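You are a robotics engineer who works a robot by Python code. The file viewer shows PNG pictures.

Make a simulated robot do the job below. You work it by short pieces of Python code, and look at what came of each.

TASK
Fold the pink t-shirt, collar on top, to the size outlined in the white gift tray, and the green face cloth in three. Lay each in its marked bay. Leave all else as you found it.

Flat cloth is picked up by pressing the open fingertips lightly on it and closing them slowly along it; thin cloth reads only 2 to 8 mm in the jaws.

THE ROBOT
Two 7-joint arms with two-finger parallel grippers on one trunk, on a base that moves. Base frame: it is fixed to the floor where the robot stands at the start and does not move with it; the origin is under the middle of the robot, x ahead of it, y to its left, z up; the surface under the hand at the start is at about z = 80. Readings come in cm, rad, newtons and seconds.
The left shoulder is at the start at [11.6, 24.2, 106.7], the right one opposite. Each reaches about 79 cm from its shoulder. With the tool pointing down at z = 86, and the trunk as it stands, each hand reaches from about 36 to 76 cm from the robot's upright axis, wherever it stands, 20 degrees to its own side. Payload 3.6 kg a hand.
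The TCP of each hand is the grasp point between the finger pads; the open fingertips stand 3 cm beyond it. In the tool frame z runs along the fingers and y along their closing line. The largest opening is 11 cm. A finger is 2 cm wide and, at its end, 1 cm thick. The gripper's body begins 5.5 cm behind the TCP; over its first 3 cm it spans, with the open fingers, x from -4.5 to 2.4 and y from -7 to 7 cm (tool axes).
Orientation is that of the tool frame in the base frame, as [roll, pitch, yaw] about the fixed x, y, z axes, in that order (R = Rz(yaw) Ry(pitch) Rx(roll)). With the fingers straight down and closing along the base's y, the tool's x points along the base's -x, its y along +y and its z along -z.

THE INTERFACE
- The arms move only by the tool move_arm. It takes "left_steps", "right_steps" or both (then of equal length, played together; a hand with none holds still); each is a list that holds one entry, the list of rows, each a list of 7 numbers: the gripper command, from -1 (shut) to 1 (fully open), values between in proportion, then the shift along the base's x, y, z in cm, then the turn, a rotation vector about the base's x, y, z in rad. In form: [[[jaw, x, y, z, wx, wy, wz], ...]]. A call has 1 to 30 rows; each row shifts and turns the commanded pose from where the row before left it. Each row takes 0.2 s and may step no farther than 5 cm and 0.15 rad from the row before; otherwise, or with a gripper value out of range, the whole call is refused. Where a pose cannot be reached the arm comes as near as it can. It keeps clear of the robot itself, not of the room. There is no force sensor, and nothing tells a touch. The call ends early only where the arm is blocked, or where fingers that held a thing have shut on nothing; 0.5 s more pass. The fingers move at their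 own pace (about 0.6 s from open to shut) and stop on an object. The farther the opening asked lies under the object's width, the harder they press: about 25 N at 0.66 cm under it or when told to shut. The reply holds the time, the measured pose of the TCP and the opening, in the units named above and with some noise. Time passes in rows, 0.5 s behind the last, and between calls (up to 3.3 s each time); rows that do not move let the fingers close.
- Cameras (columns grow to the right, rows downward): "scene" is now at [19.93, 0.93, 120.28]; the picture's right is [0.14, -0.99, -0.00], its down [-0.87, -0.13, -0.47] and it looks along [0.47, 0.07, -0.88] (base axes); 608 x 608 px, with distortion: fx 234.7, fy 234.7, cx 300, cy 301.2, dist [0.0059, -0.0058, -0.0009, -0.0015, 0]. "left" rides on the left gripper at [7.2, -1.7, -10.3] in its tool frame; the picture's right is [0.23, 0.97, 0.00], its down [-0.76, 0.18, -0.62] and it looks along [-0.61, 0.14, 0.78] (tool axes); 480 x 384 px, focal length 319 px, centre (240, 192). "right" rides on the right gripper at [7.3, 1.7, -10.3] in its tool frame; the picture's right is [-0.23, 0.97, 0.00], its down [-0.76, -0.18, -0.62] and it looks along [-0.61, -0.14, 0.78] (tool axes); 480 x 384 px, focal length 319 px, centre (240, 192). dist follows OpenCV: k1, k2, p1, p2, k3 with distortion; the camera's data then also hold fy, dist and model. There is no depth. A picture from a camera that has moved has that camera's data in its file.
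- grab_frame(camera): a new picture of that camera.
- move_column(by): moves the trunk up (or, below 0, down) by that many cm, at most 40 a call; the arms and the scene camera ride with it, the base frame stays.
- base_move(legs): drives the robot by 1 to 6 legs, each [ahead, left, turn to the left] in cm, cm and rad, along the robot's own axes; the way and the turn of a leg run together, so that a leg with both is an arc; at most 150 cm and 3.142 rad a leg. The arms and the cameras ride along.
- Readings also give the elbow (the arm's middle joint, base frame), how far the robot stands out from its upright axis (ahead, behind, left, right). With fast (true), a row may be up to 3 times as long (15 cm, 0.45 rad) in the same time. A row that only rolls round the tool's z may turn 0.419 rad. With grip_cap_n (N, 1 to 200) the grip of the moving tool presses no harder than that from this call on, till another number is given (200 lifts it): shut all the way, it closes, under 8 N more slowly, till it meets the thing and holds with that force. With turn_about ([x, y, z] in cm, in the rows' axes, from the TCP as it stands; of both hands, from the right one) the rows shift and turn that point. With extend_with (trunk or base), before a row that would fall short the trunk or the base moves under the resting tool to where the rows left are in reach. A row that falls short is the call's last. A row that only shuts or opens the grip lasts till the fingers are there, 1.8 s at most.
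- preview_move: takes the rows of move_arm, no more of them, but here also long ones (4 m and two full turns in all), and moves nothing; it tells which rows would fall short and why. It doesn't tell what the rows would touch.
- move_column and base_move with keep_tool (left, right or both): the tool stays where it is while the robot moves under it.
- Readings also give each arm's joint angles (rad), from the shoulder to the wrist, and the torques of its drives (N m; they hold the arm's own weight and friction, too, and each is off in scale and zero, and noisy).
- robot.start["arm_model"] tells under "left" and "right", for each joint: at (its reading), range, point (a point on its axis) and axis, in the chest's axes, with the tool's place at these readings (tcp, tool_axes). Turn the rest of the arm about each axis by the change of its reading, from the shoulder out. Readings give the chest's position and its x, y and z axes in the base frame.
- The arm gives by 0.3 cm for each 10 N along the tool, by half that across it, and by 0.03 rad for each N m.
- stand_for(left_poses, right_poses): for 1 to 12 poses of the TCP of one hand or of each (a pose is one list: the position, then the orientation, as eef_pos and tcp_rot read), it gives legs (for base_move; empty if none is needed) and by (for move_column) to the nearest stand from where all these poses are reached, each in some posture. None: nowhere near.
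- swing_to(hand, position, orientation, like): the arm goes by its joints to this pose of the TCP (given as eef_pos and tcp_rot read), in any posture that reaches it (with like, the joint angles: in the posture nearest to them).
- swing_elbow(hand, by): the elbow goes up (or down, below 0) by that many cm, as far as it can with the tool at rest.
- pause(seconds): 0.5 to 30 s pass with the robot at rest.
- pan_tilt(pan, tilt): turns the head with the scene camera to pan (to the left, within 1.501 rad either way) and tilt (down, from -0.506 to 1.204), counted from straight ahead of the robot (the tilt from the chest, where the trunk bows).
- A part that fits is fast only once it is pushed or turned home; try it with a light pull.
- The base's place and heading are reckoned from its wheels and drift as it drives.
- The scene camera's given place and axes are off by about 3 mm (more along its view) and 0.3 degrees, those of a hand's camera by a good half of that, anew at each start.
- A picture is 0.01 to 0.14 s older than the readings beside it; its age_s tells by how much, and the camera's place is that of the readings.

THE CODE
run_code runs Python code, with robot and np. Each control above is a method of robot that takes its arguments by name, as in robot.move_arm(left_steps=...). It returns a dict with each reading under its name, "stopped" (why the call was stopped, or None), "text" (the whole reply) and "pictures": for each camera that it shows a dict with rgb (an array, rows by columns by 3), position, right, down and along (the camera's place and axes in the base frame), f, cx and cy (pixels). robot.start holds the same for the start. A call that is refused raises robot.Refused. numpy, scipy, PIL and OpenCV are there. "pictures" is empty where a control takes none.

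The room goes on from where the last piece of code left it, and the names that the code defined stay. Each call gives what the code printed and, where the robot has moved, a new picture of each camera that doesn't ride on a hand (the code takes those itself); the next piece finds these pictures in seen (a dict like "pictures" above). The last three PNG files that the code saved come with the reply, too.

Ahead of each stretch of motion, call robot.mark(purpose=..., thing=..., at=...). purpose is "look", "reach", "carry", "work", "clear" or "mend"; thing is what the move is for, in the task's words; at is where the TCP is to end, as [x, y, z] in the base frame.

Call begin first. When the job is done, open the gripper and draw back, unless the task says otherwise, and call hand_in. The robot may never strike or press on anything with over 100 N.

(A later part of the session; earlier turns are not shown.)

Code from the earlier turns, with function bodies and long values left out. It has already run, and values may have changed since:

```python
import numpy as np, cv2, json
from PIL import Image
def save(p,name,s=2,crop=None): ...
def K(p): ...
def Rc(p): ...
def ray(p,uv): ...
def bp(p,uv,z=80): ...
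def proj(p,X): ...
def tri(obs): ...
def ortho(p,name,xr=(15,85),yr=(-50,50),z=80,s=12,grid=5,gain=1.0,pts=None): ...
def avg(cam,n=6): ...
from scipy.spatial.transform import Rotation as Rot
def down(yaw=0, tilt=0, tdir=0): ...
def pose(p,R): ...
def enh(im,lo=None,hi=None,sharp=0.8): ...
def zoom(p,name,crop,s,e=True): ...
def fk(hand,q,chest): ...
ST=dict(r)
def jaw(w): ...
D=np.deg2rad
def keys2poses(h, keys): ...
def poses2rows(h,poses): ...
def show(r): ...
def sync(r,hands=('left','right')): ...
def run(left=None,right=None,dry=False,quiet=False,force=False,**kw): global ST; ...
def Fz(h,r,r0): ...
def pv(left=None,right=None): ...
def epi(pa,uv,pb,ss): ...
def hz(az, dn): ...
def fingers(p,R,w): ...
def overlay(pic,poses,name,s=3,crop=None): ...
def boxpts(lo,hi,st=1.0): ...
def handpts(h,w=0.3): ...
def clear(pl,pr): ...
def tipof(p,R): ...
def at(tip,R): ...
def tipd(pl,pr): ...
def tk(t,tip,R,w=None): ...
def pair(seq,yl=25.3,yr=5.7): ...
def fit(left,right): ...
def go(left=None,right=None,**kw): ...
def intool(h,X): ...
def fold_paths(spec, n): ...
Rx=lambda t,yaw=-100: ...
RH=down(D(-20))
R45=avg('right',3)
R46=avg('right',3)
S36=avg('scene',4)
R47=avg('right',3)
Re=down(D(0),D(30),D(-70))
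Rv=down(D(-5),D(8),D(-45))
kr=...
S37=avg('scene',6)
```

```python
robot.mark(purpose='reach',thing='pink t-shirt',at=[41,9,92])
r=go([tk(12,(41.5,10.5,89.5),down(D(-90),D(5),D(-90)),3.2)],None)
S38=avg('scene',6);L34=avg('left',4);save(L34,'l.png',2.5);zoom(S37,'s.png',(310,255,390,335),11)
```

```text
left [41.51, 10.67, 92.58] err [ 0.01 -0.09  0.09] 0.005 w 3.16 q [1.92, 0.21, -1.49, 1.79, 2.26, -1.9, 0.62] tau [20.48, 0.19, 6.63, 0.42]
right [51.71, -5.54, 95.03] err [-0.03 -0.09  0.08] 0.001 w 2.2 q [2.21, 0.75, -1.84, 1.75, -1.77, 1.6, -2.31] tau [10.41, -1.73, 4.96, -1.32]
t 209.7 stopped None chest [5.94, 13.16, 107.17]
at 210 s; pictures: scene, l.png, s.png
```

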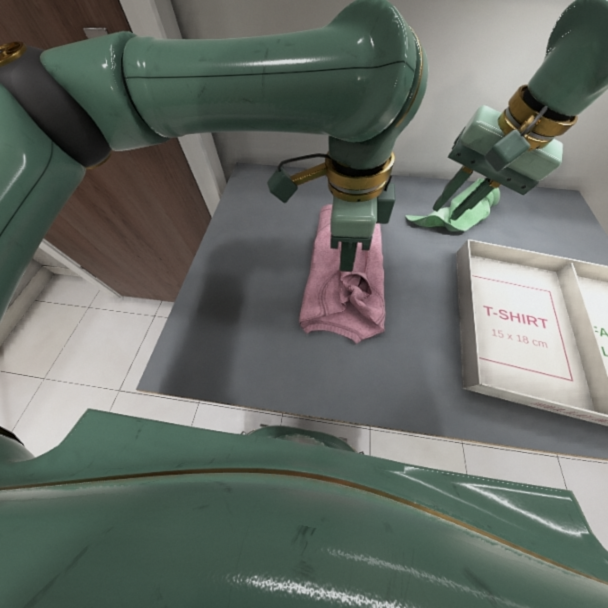

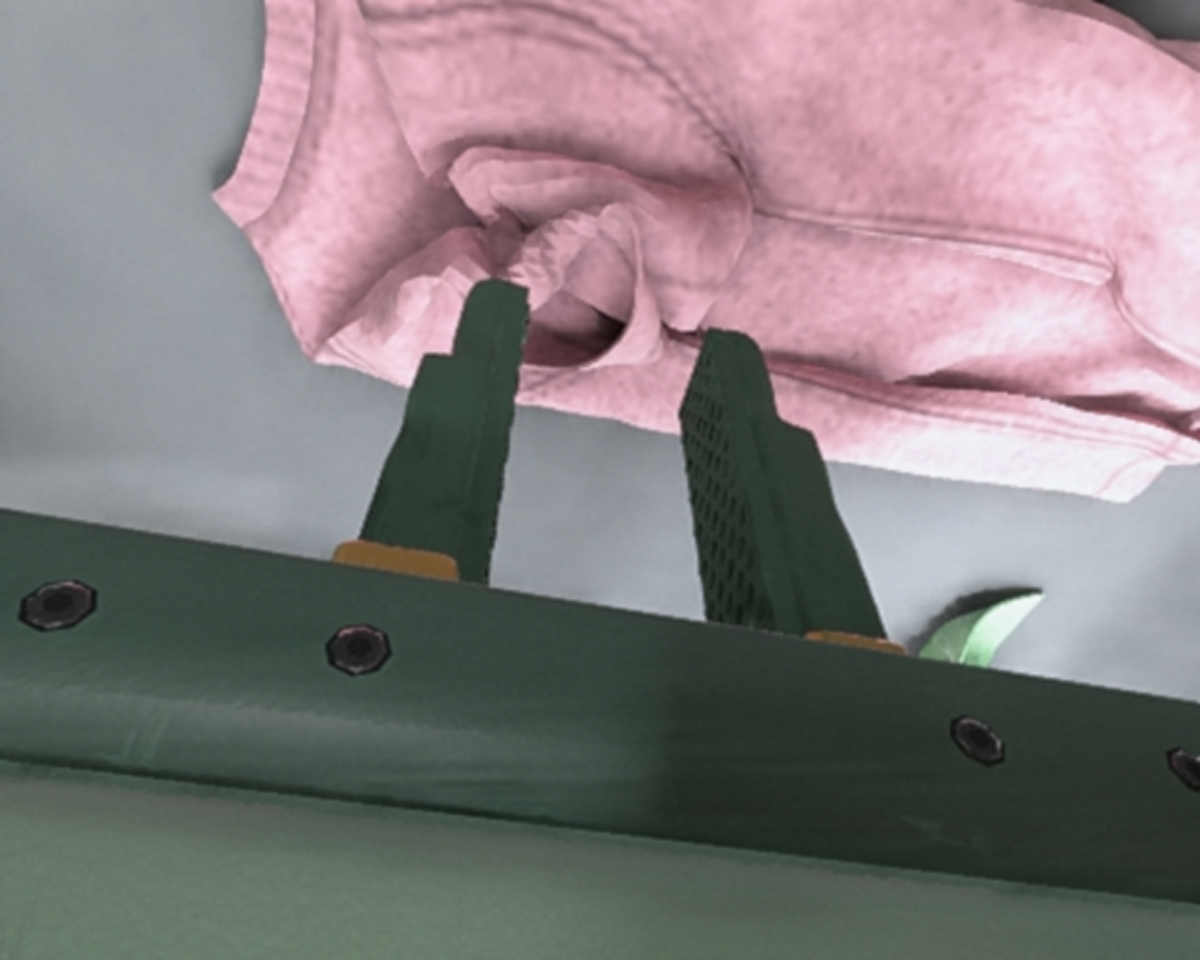

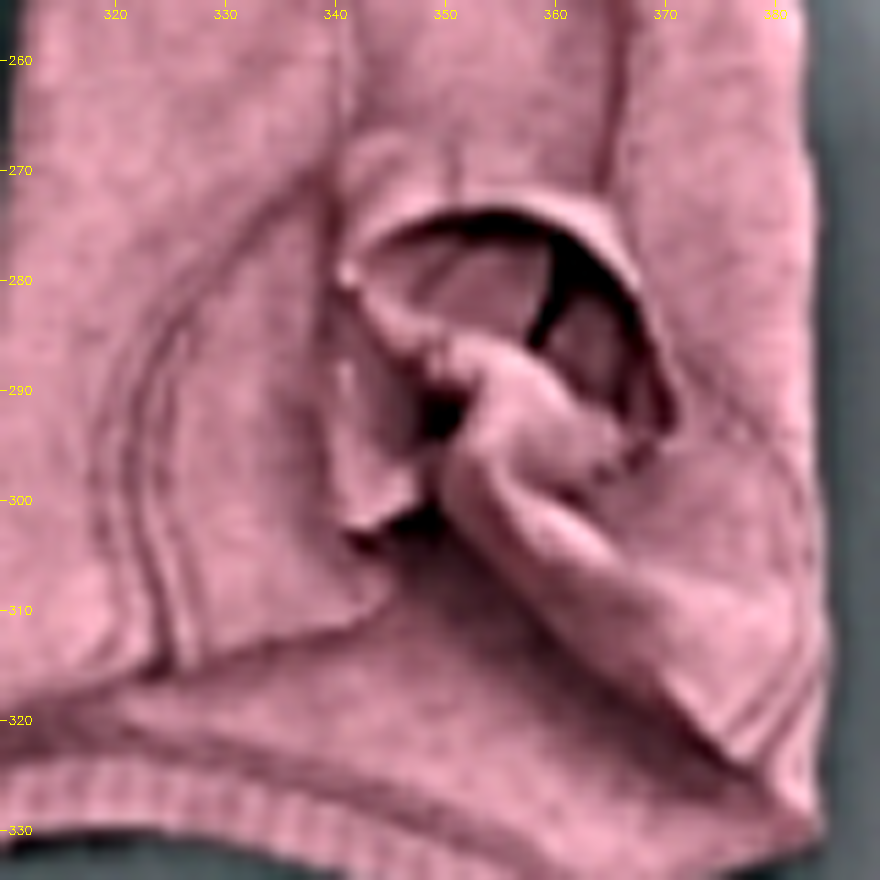

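```python
zoom(L34,'l.png',(115,45,315,175),6)
for n,a,b in[('left tip',(250,82),(341,279.5)),('far rim',(251,132),(361,274)),('lsleeve corner',(180,70),(342,303)),('crease',(190,92),(350.5,298)),('shoulder',(126,143),(384,330)),('top ridge',(168,112),(359,302))]:
    print(n,tri([(L34,a),(S37,b)]))
for uv in[(370.5,293),(362,299),(368,282)]:
    print(uv)
    for z in(82,83,84,85): X=bp(S37,uv,z);print('   ',X.round(1),proj(L34,X).round())
```

```text
left tip (array([42.21147665,  9.91811386, 82.03096517]), [0.04, 0.04])
far rim (array([43.25243633,  6.46863326, 82.8507079 ]), [0.28, 0.28])
lsleeve corner (array([37.53162109,  9.28938915, 81.22953319]), [0.01, 0.01])
crease (array([38.47271022,  7.96469036, 81.68212038]), [0.17, 0.17])
shoulder (array([33.63183329,  1.31551523, 80.06825175]), [0.12, 0.12])
top ridge (array([37.26081963,  6.59833907, 82.65589634]), [0.21, 0.21])
(370.5, 293)
    [40.   4.2 82. ] [204. 146.]
    [39.4  4.4 83. ] [195. 149.]
    [38.8  4.7 84. ] [185. 153.]
    [38.2  5.  85. ] [174. 156.]
(362, 299)
    [38.5  5.7 82. ] [187. 124.]
    [37.9  6.  83. ] [177. 127.]
    [37.3  6.2 84. ] [166. 131.]
    [36.7  6.4 85. ] [154. 135.]
(368, 282)
    [42.4  4.7 82. ] [236. 147.]
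    [41.8  4.9 83. ] [227. 150.]
    [41.1  5.2 84. ] [218. 154.]
    [40.4  5.4 85. ] [208. 158.]
at 210 s; pictures: l.png
```

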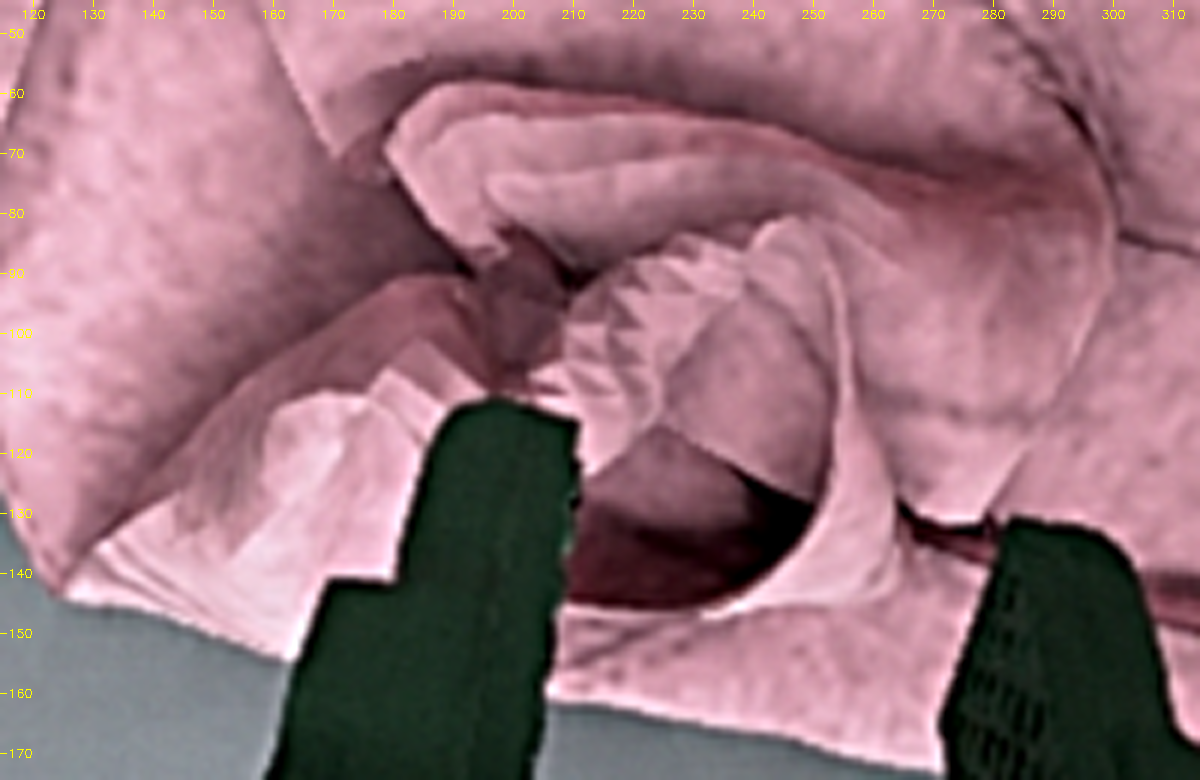

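```python
RC=down(D(-165))
r=go([tk(10,(41.1,4.6,85),down(D(-158)),2.3),tk(14,(41.0,4.4,81.45),RC,2.3)],None)
L35=avg('left',3);save(L35,'l.png',2)
```

```text
left [40.99, 4.32, 84.56] err [-0.01 -0.08  0.11] 0.004 w 2.24 q [1.56, -0.06, -1.38, 1.55, 2.07, -2.21, -0.54] tau [18.89, -1.68, 6.28, 2.03]
right [51.71, -5.55, 95.04] err [-0.03 -0.1   0.09] 0.001 w 2.2 q [2.2, 0.75, -1.84, 1.75, -1.77, 1.6, -2.31] tau [10.34, -2.22, 4.87, -1.32]
t 213.0 stopped None chest [5.89, 13.16, 107.26]
at 213 s; pictures: scene, l.png
```

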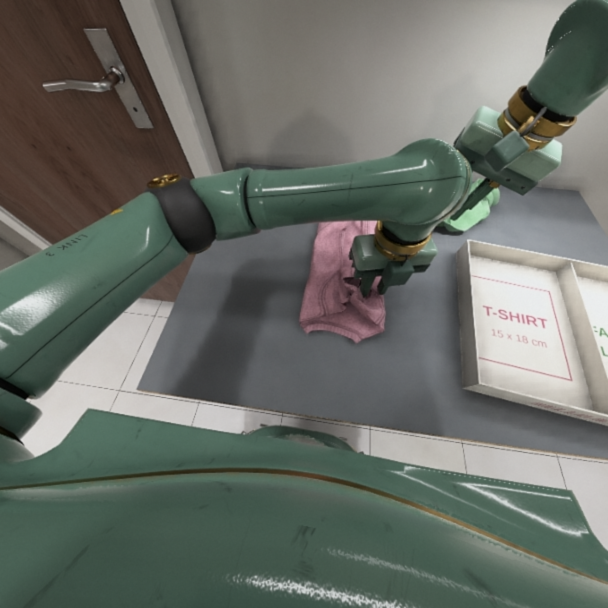

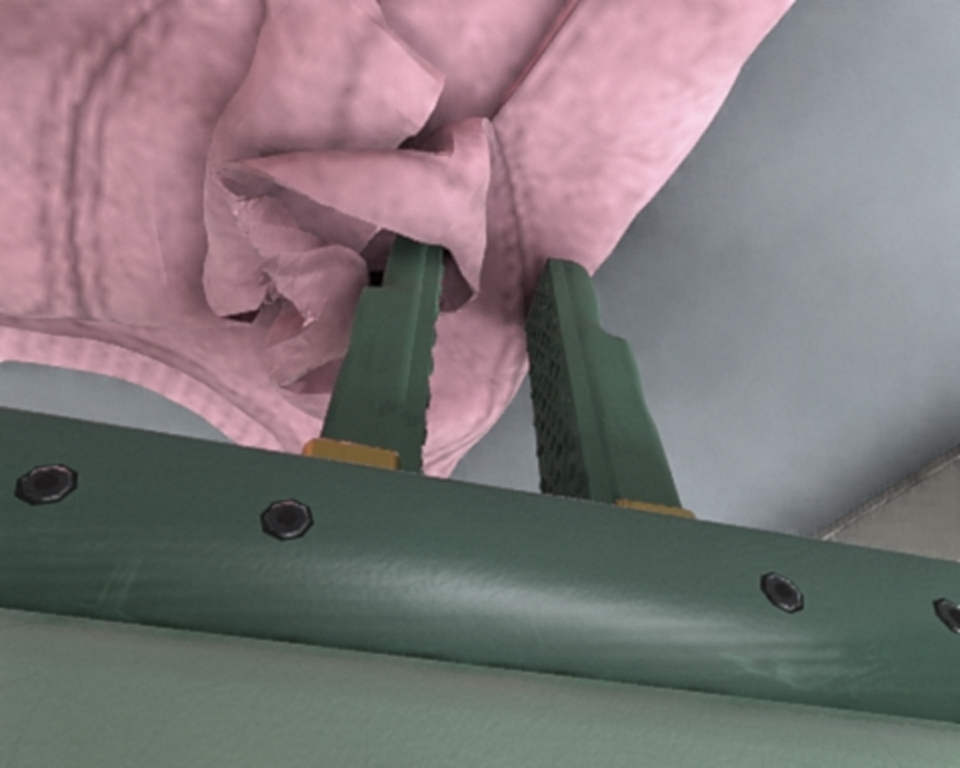

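```python
r=go([tk(4,(41.0,4.6,81.4),RC,0.0),tk(5,(41.0,4.6,81.4),RC,0.0)],None)
if r['left_grip_width']>0.08:
    robot.mark(purpose='work',thing='pink t-shirt',at=[40,12,85])
    RC2=down(D(-160),D(35),D(-75))
    r=go([tk(5,(40.6,6.6,84.3),down(D(-163),D(18),D(-75))),tk(10,(39.8,10.3,83.2),RC2)],None)
S39=avg('scene',4);ortho(S39,'o.png',xr=(27,55),yr=(-5,23),s=30,z=81,grid=5)
L36=avg('left',3);save(L36,'l.png',2)
```

```text
left [41.03, 4.53, 84.42] err [ 0.03 -0.07  0.02] 0.006 w 0.16 q [1.56, -0.05, -1.38, 1.56, 2.07, -2.21, -0.55] tau [19.42, -1.79, 6.45, 1.88]
right [51.71, -5.55, 95.03] err [-0.03 -0.1   0.08] 0.001 w 2.2 q [2.2, 0.75, -1.84, 1.75, -1.77, 1.6, -2.31] tau [10.51, -2.26, 4.91, -1.32]
t 214.6 stopped None chest [5.89, 13.16, 107.26]
left [39.42, 11.95, 85.73] err [ 0.07 -0.01  0.07] 0.002 w 0.16 q [1.08, 0.39, -0.96, 2.19, 1.58, -1.85, -0.8] tau [16.29, -0.53, 5.13, 3.11]
right [51.71, -5.54, 95.04] err [-0.03 -0.09  0.09] 0.001 w 2.2 q [2.21, 0.76, -1.84, 1.75, -1.77, 1.6, -2.31] tau [10.31, -2.99, 4.9, -1.3]
t 217.0 stopped None chest [5.94, 13.17, 107.12]
at 217 s; pictures: scene, o.png, l.png
```

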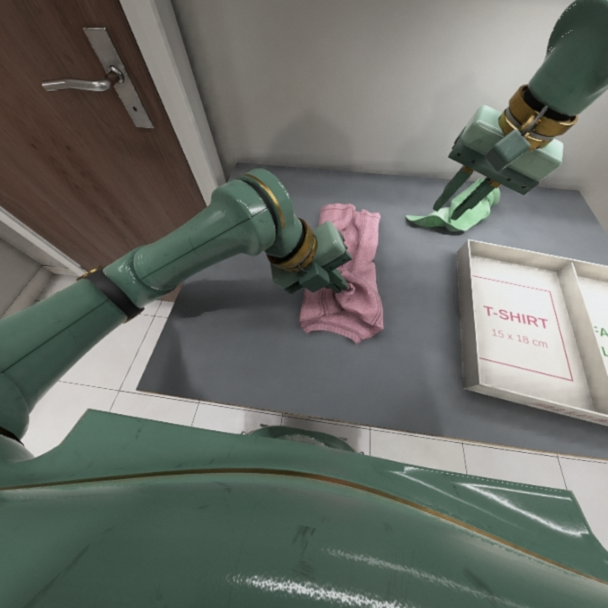

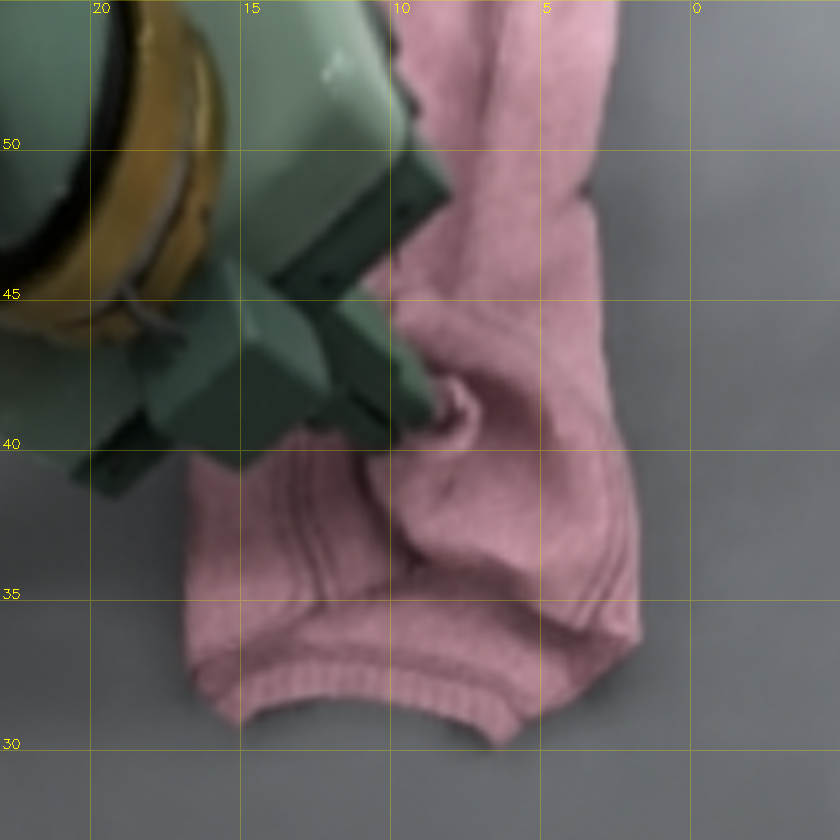

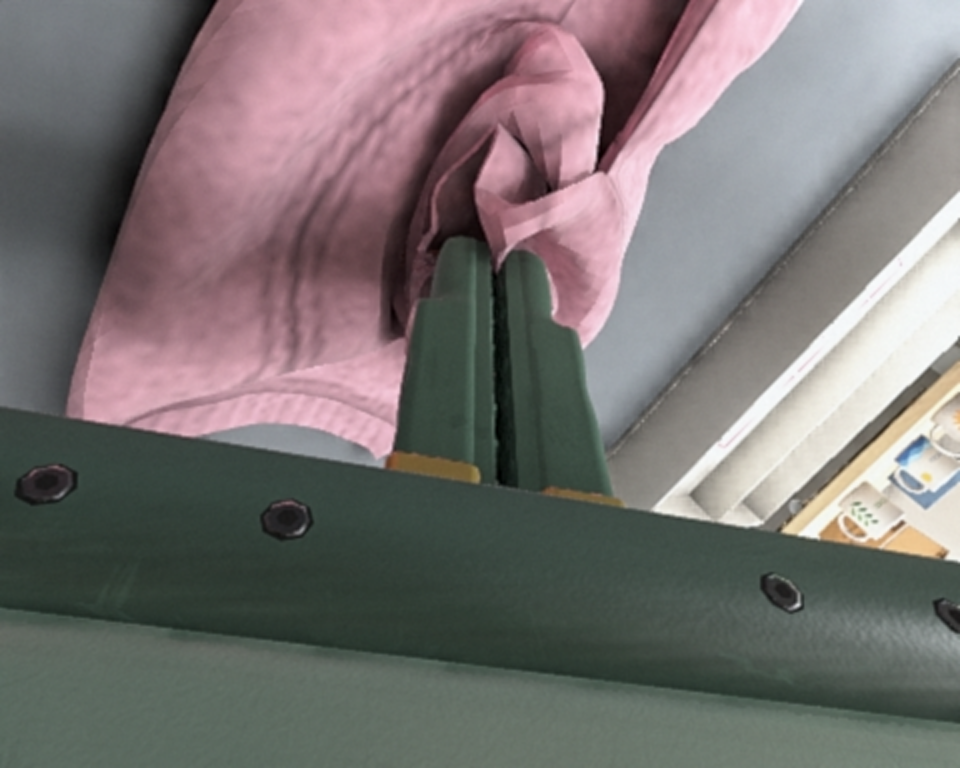

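```python
robot.mark(purpose='clear',thing='pink t-shirt',at=[38,24,92])
r=go([tk(3,(40.3,10.0,82.4),RC2,0.0),tk(5,(40.3,10.3,82.6),RC2,1.6),tk(9,(39.8,13.2,84.8),RC2,2.0),tk(19,(38,23,90),down(D(-110),D(15),D(-75)),3.0)],None)
S40=avg('scene',6);ortho(S40,'o.png',xr=(27,70),yr=(-12,33),s=22,z=80.8,grid=5)
L37=avg('left',3);save(L37,'l.png',2)
```

```text
left [37.82, 23.76, 92.9] err [0.02 0.01 0.  ] 0.004 w 2.92 q [1.62, 0.71, -1.15, 2.28, 2.22, -2.0, 0.27] tau [16.92, 0.87, 5.88, 0.62]
right [51.71, -5.53, 95.03] err [-0.03 -0.08  0.08] 0.001 w 2.2 q [2.21, 0.75, -1.84, 1.75, -1.77, 1.6, -2.31] tau [10.52, -2.23, 4.92, -1.29]
t 221.3 stopped None chest [5.91, 13.17, 107.17]
at 221 s; pictures: scene, o.png, l.png
```

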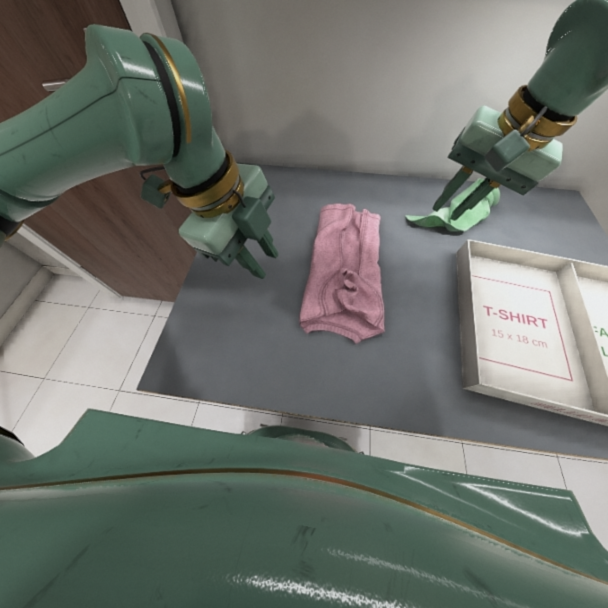

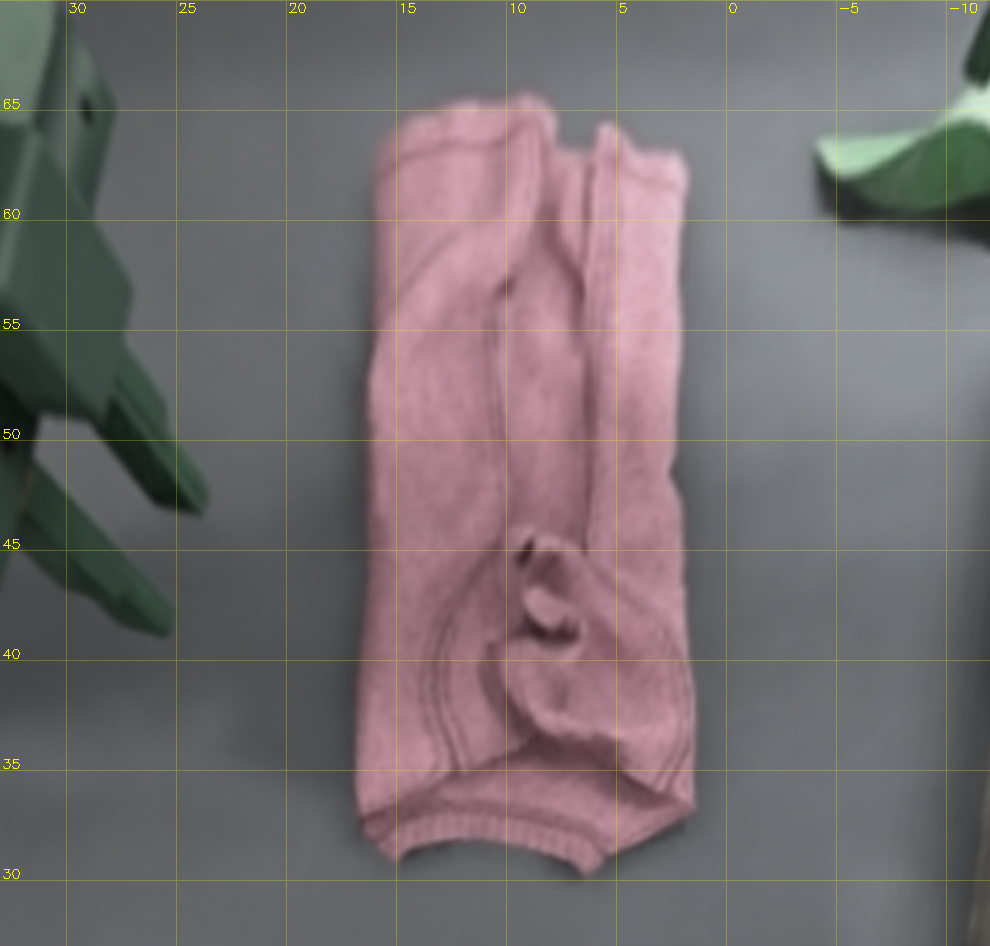

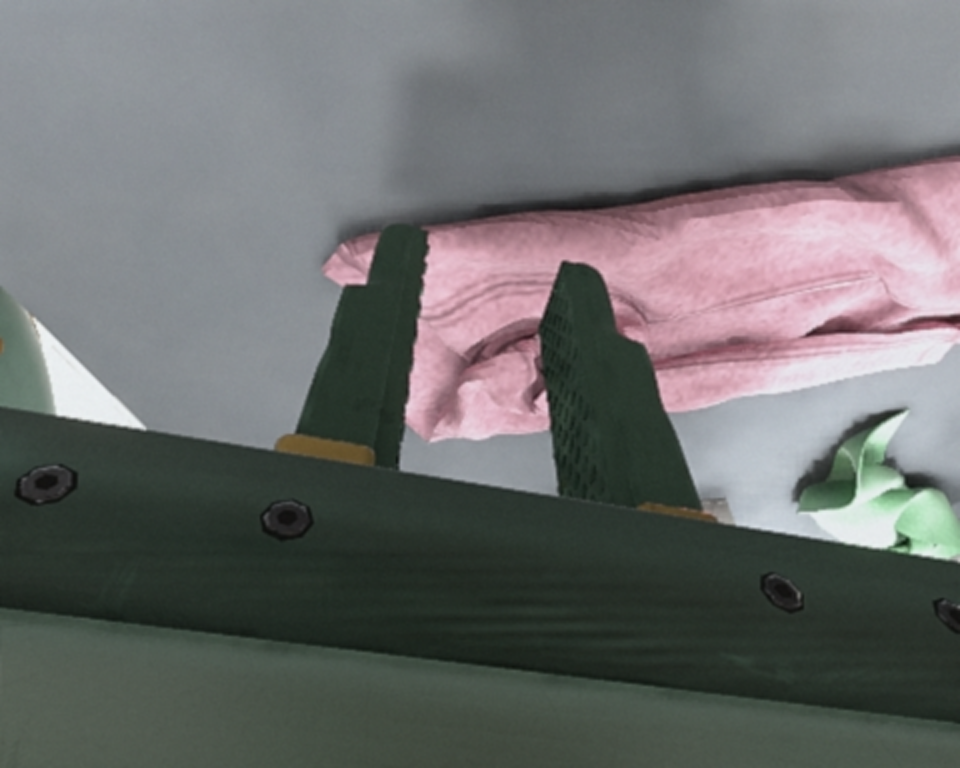

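```python
S41=avg('scene',6)
save(S41,'s41.png',2)
ortho(S41,'o41.png',(18,80),(-50,40),80.5,12,5)
```

```text
at 221 s; pictures: s41.png, o41.png
```

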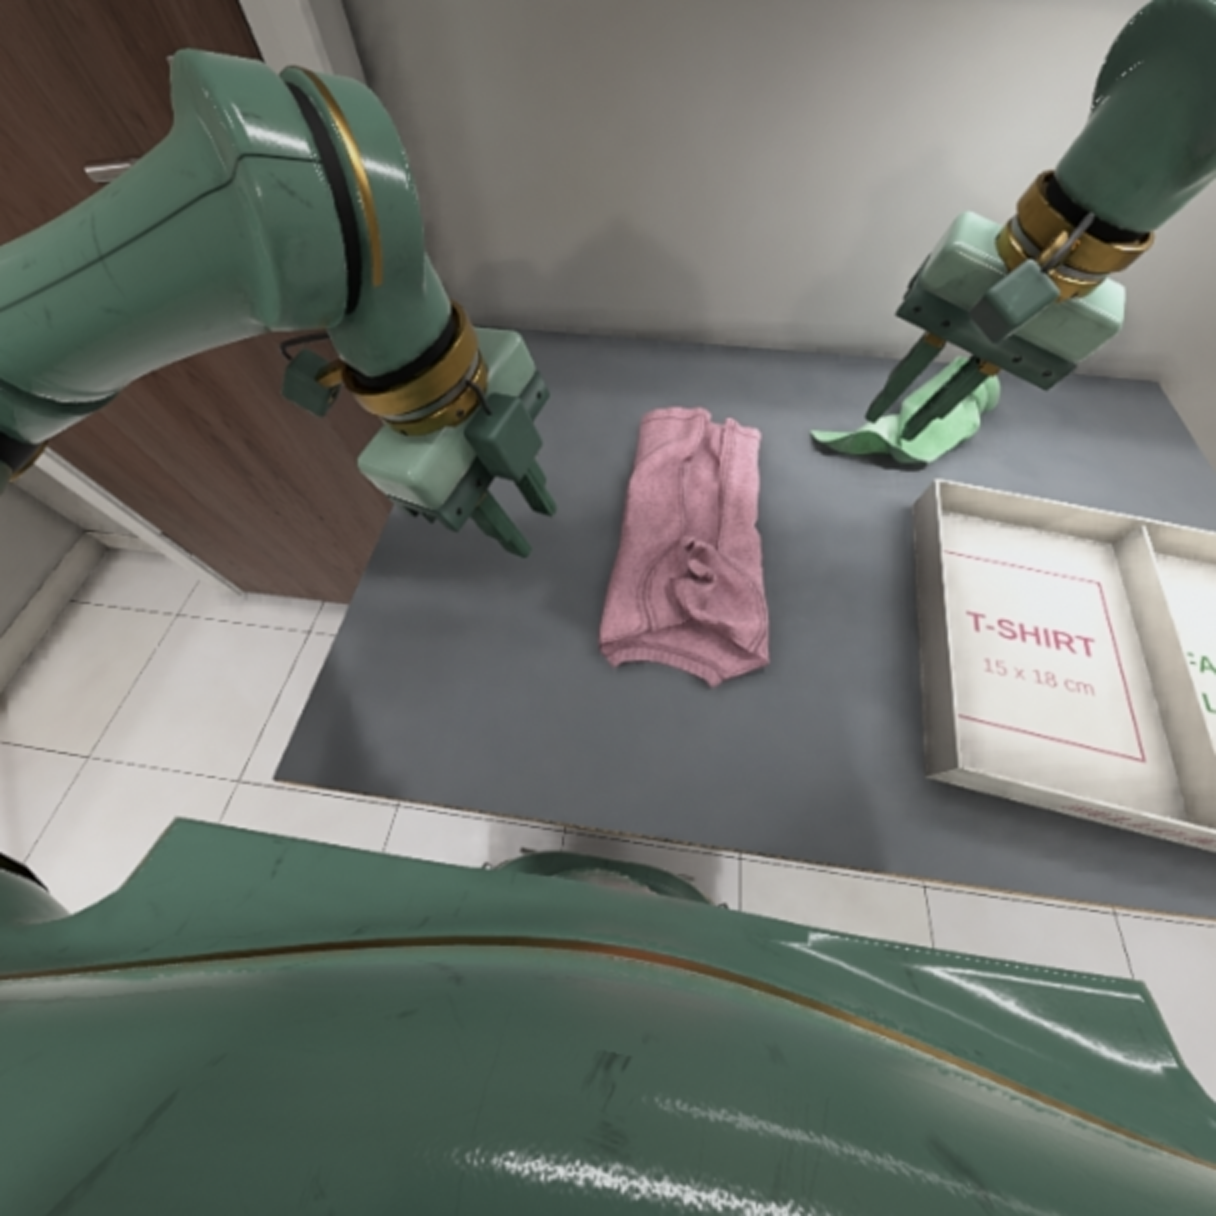

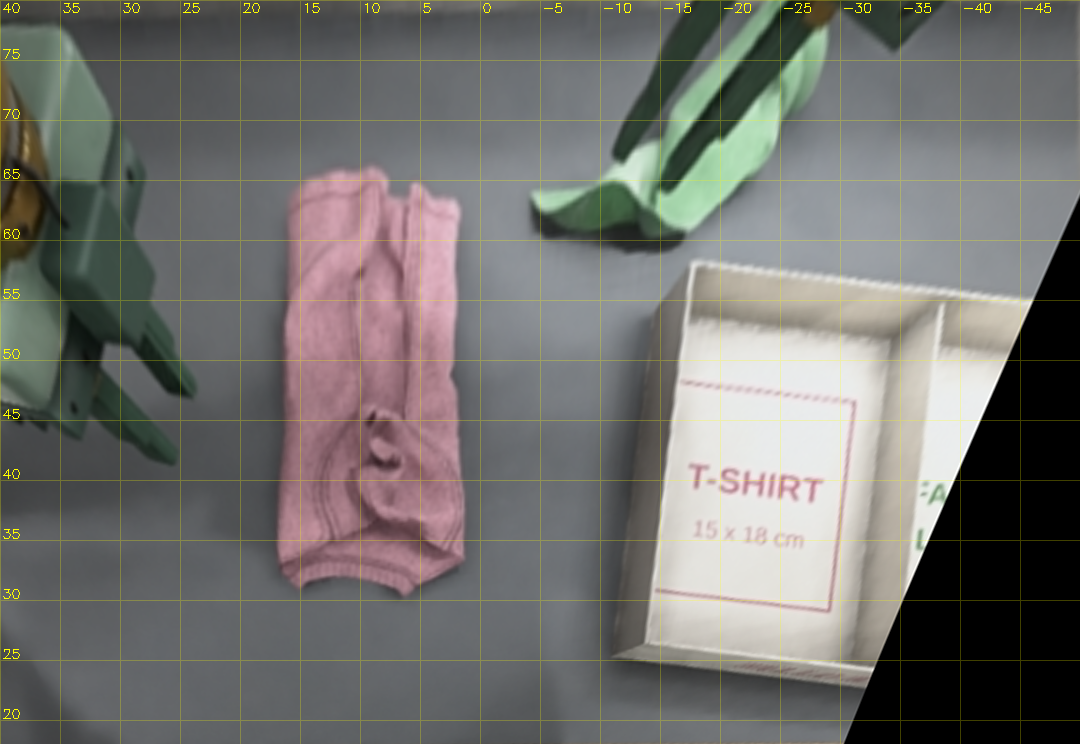

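```python
zoom(S41,'z41.png',(285,190,400,355),7)
L41=avg('left',4);R41=avg('right',4)
save(L41,'l41.png',2);save(R41,'r41.png',2)
show(ST)
```

```text
left [37.82, 23.76, 92.9] err [0.02 0.01 0.  ] 0.004 w 2.92 q [1.62, 0.71, -1.15, 2.28, 2.22, -2.0, 0.27] tau [16.92, 0.87, 5.88, 0.62]
right [51.71, -5.53, 95.03] err [-0.03 -0.08  0.08] 0.001 w 2.2 q [2.21, 0.75, -1.84, 1.75, -1.77, 1.6, -2.31] tau [10.52, -2.23, 4.92, -1.29]
t 221.3 stopped None chest [5.91, 13.17, 107.17]
at 221 s; pictures: z41.png, l41.png, r41.png
```

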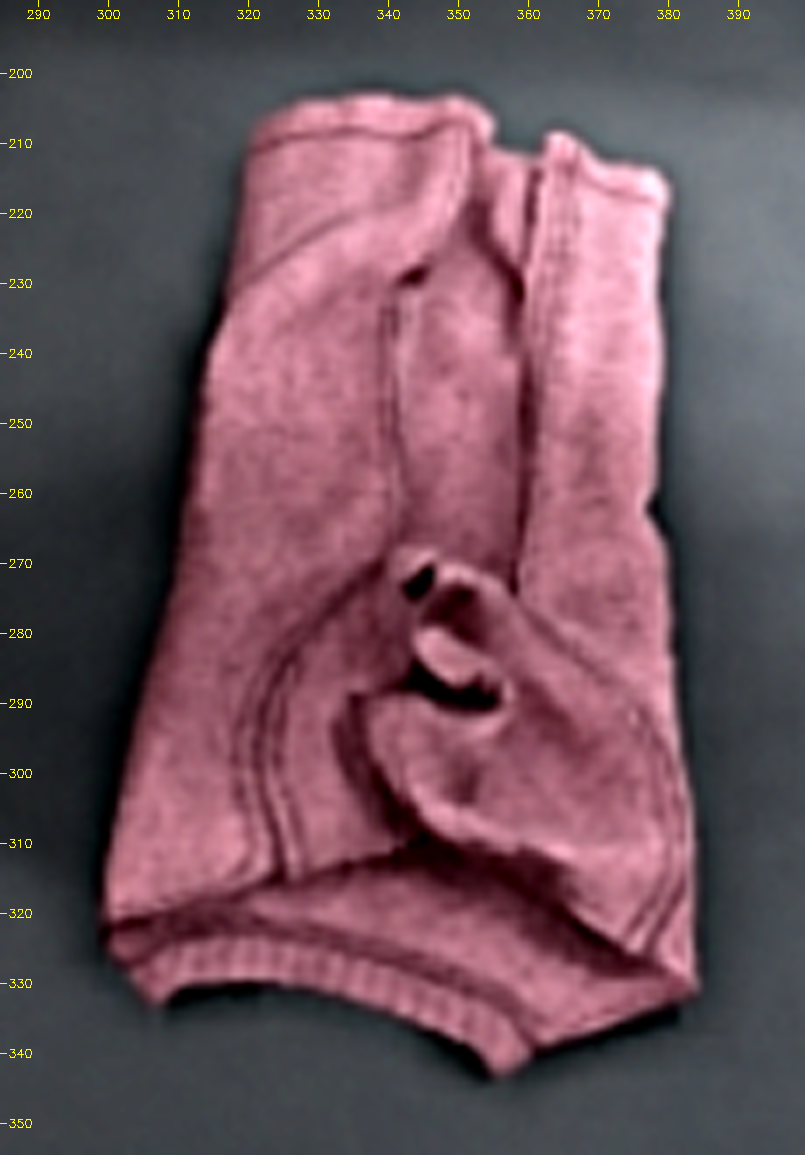

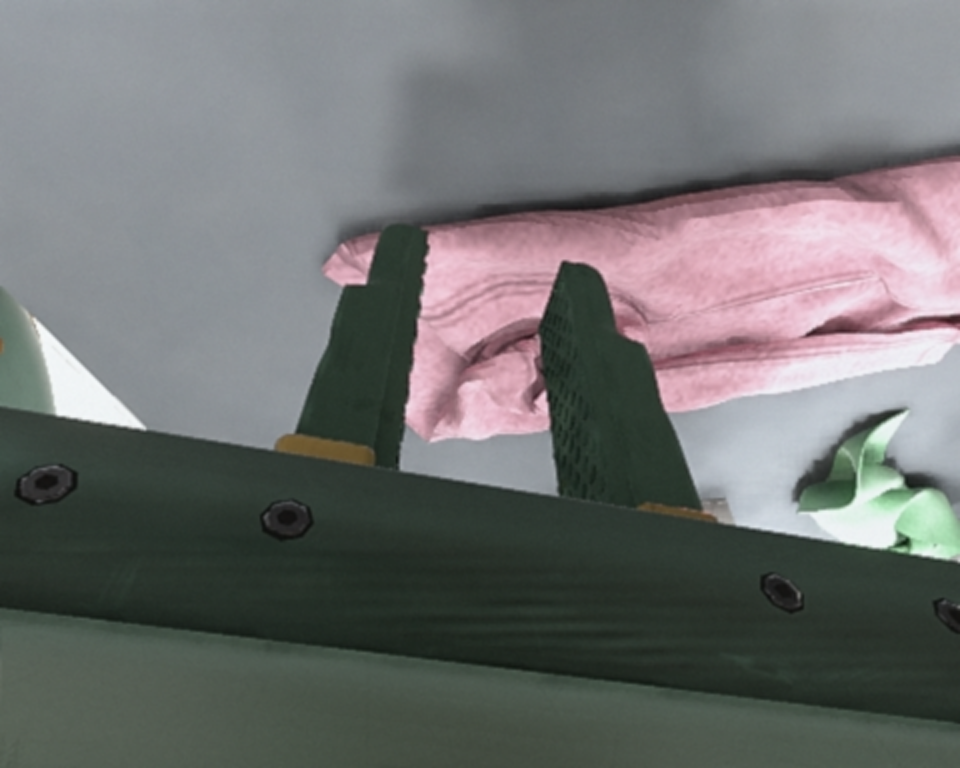

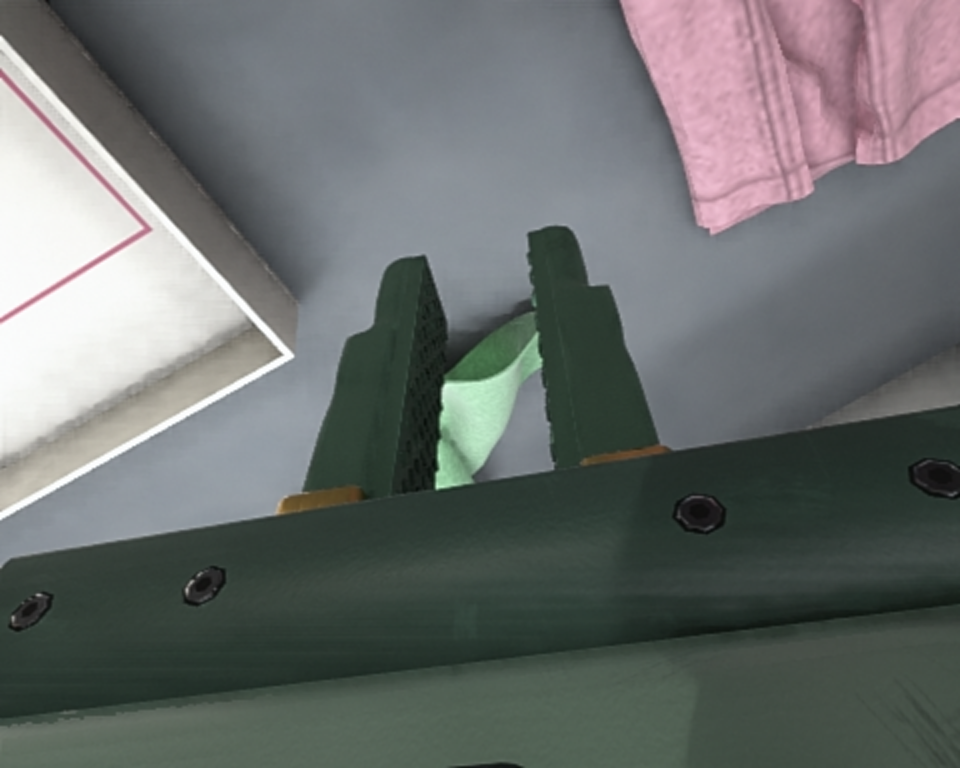

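```python
for n,uv,z in [('Lcollar',(306.5,333),80.6),('Lcorner',(299.5,324),80.7),('Lflap',(312,319),81.2),('neck',(318,330),80.6),('Rcollar',(356,343.5),80.6),('Rcorner',(384,331),80.8),('Rsh',(372,335.5),80.6),('Rflap',(372,324),81.5),('hemL',(321,207),80.8),('hemR',(380,215),80.8),('hemM',(358,211),80.5)]:
    print(n,np.round(bp(S41,uv,z),1))
for h in('left','right'):
    print([j['range'] for j in robot.start['arm_model'][h]['joints']] if 'joints' in robot.start['arm_model'][h] else robot.start['arm_model'][h].keys())
def pit(R,a): return Rot.from_rotvec([0,D(a),0])*R   # a>0: fingers point back to the robot
RL=down(D(-90),D(14),D(-90));RR=down(D(-90),D(18),D(90))
print(pit(RL,30).apply([0,0,1]))
kl=[tk(7,(33.2,15.3,85),RL,5),tk(10,(33.2,15.3,80.3),RL),tk(12,(33.2,15.3,80.3),RL,0),tk(17,(34.5,15.3,93),RL),tk(22,(42,15.3,91),pit(RL,15)),tk(28,(52,15.3,82.5),pit(RL,35))]
kr=[tk(7,(34,3.3,85),RR,5),tk(10,(34,3.3,80.3),RR),tk(12,(34,3.3,80.3),RR,0),tk(17,(35.3,3.3,93),RR),tk(22,(42.8,3.3,91),pit(RR,15)),tk(28,(52.8,3.3,82.5),pit(RR,35))]
pl,pr=fit(kl,kr);print(clear(pl,pr));print(pv(kl,kr))
```

```text
Lcollar [30.9 15.1 80.6]
Lcorner [32.4 16.6 80.7]
Lflap [33.5 14.4 81.2]
neck [31.8 13.1 80.6]
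Rcollar [30.2  6.3 80.6]
Rcorner [33.2  1.4 80.8]
Rsh [32.1  3.5 80.6]
Rflap [33.9  3.7 81.5]
hemL [63.4 15.9 80.8]
hemR [62.7  1.7 80.8]
hemM [63.6  6.9 80.5]
dict_keys(['at', 'range', 'point', 'axis', 'slides', 'tcp', 'tool_axes'])
dict_keys(['at', 'range', 'point', 'axis', 'slides', 'tcp', 'tool_axes'])
[-0.48514786 -0.2419219  -0.84030075]
[17.5 16.2 14.4 12.4 10.4  8.5  6.9  5.6  4.7  4.3  4.3  4.3  4.3  4.3
  4.3  4.3  4.3  4.3  4.3  4.3  4.3  4.3  4.3  4.3  4.3  4.3  4.3  4.4
  4.4  4.4  4.4  4.4  4.4  4.4  4.4  4.4  4.4  4.4  4.5  4.5  4.5]
every row is in reach
at 221 s; pictures: scene
```

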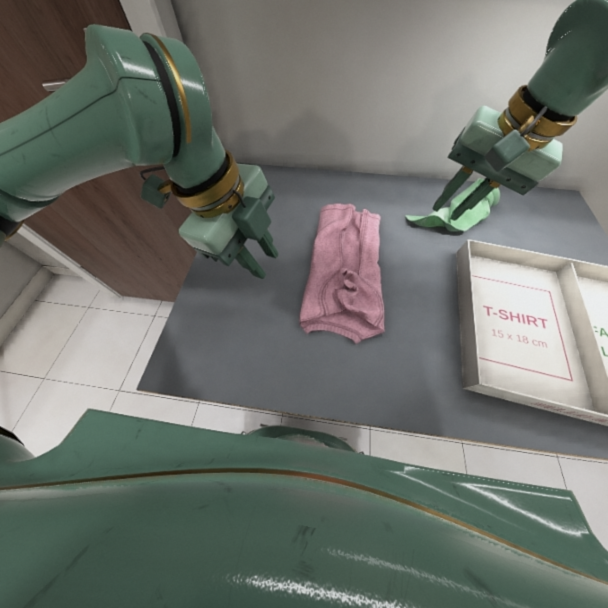

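```python
RL=pit(down(D(-90),D(13),D(-90)),-4);RR=pit(down(D(-90),D(17),D(90)),-4)
robot.mark(purpose='reach',thing='pink t-shirt',at=at((32.9,15.4,80.3),RL).tolist())
r=go([tk(9,(32.9,15.4,83.6),RL,4.8)],[tk(6,(39,1,89),down(D(-65),D(15),D(80)),3.8),tk(10,(33.6,3.6,83.8),RR,4.6)])
r0=r
L42=avg('left',4);R42=avg('right',4);S42=avg('scene',4)
ortho(L42,'l42.png',(26,44),(6,24),80.8,45,1);ortho(R42,'r42.png',(26,44),(-5,13),80.8,45,1)
Image.fromarray(np.hstack([L42['rgb'],R42['rgb']])).resize((1920,768)).save('lr42.png')
```

```text
left [32.76, 16.03, 86.57] err [ 0.06 -0.04  0.05] 0.005 w 4.84 q [1.57, 0.45, -1.38, 2.33, 1.93, -1.94, 0.88] tau [16.28, 0.57, 5.4, 1.5]
right [33.35, 2.65, 86.76] err [-0.05 -0.07  0.1 ] 0.006 w 4.72 q [1.9, 0.82, -1.7, 2.46, -2.13, 1.42, -0.31] tau [7.55, -1.04, 3.89, -0.09]
t 224.1 stopped None chest [5.91, 13.16, 107.17]
at 224 s; pictures: scene, l42.png, r42.png, lr42.png
```

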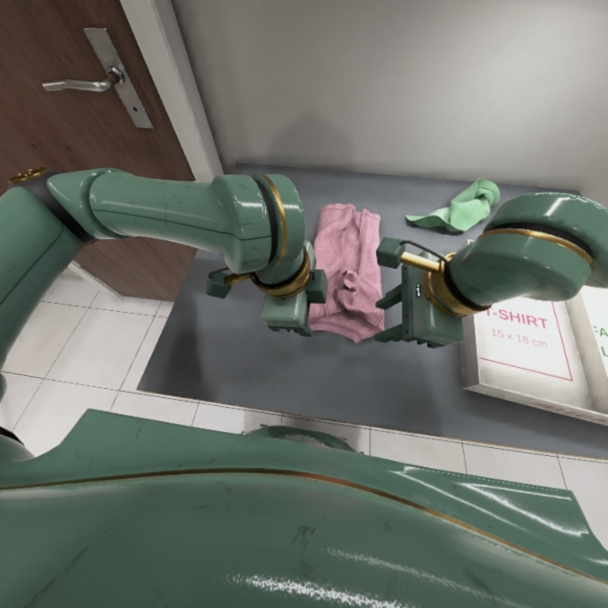

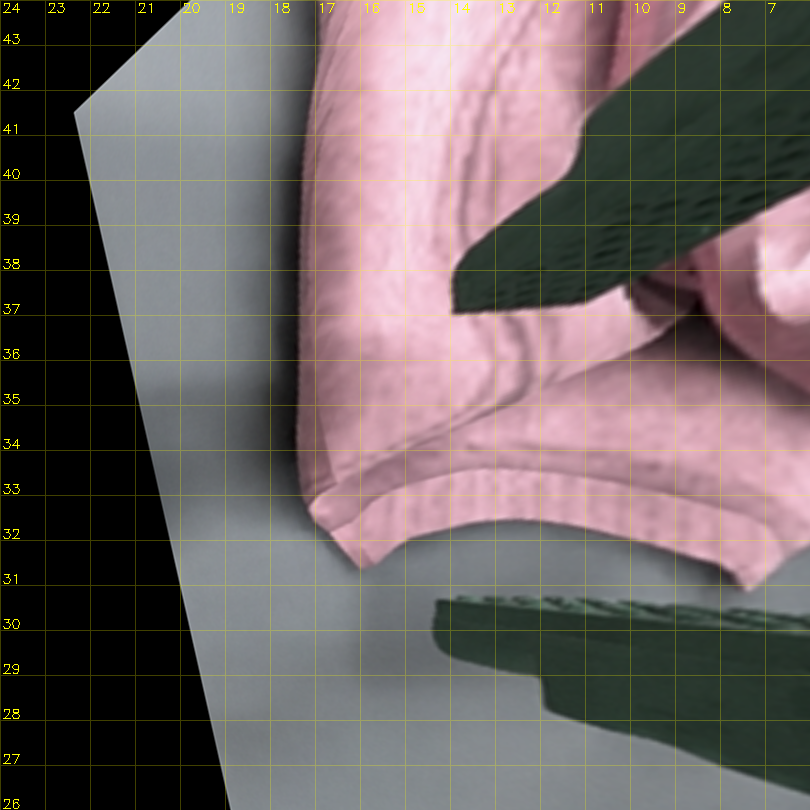

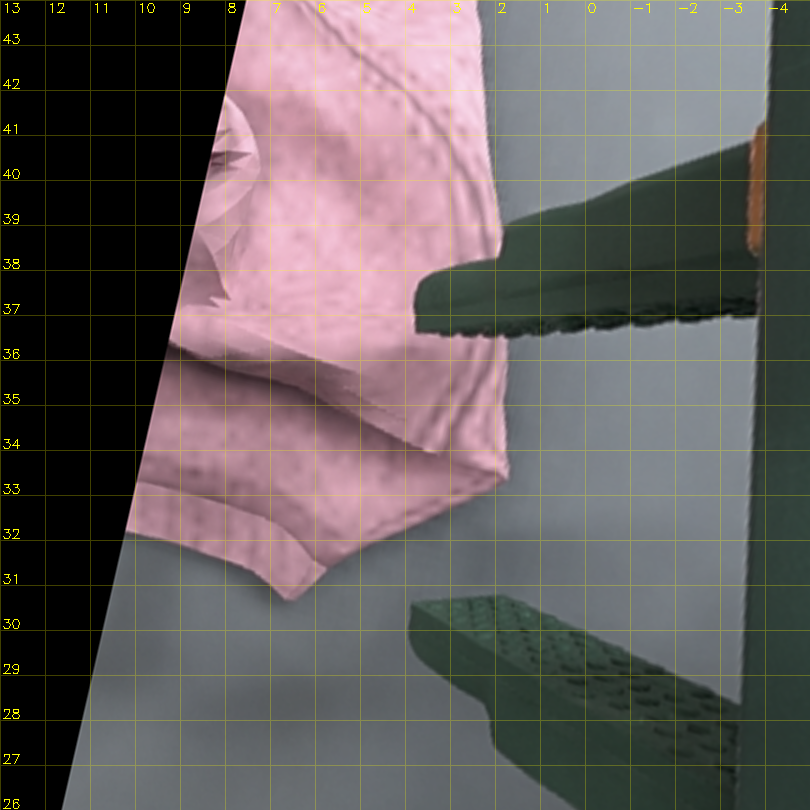

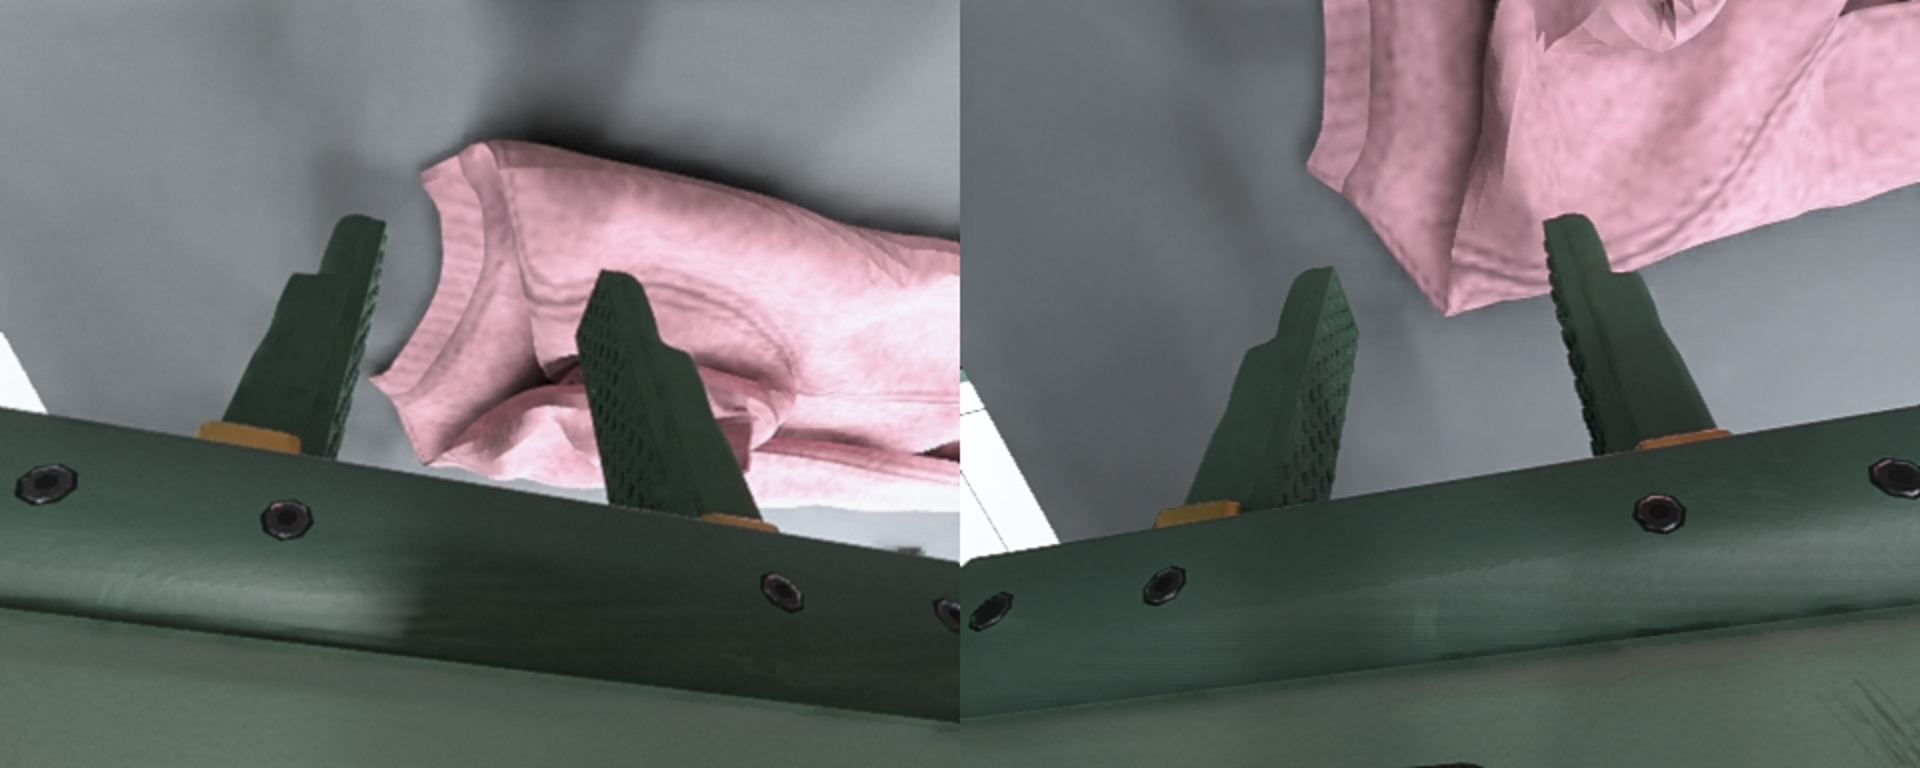

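```python
r=go([tk(2,(33.4,15.7,81.6),RL),tk(4,(33.4,15.7,80.2),RL)],[tk(2,(33.9,3.5,81.7),RR),tk(4,(33.9,3.5,80.35),RR)])
print(Fz('left',r,r0),Fz('right',r,r0))
def both(name,n=3):
    a=avg('left',n);b=avg('right',n);Image.fromarray(np.hstack([a['rgb'],b['rgb']])).resize((1920,768),Image.BICUBIC).save(name);return a,b
L43,R43=both('lr43.png')
```

```text
left [33.2, 16.37, 83.28] err [ 0.   -0.    0.16] 0.005 w 4.84 q [1.47, 0.47, -1.41, 2.31, 1.81, -1.92, 0.82] tau [16.38, 0.41, 4.93, 2.52]
right [33.64, 2.58, 83.43] err [-0.06 -0.04  0.22] 0.007 w 4.68 q [1.82, 0.81, -1.76, 2.44, -2.23, 1.37, -0.3] tau [6.46, 0.45, 2.83, 0.92]
t 225.3 stopped None chest [5.87, 13.17, 107.22]
0.02163261327621497 3.507575215127815
at 225 s; pictures: scene, lr43.png
```

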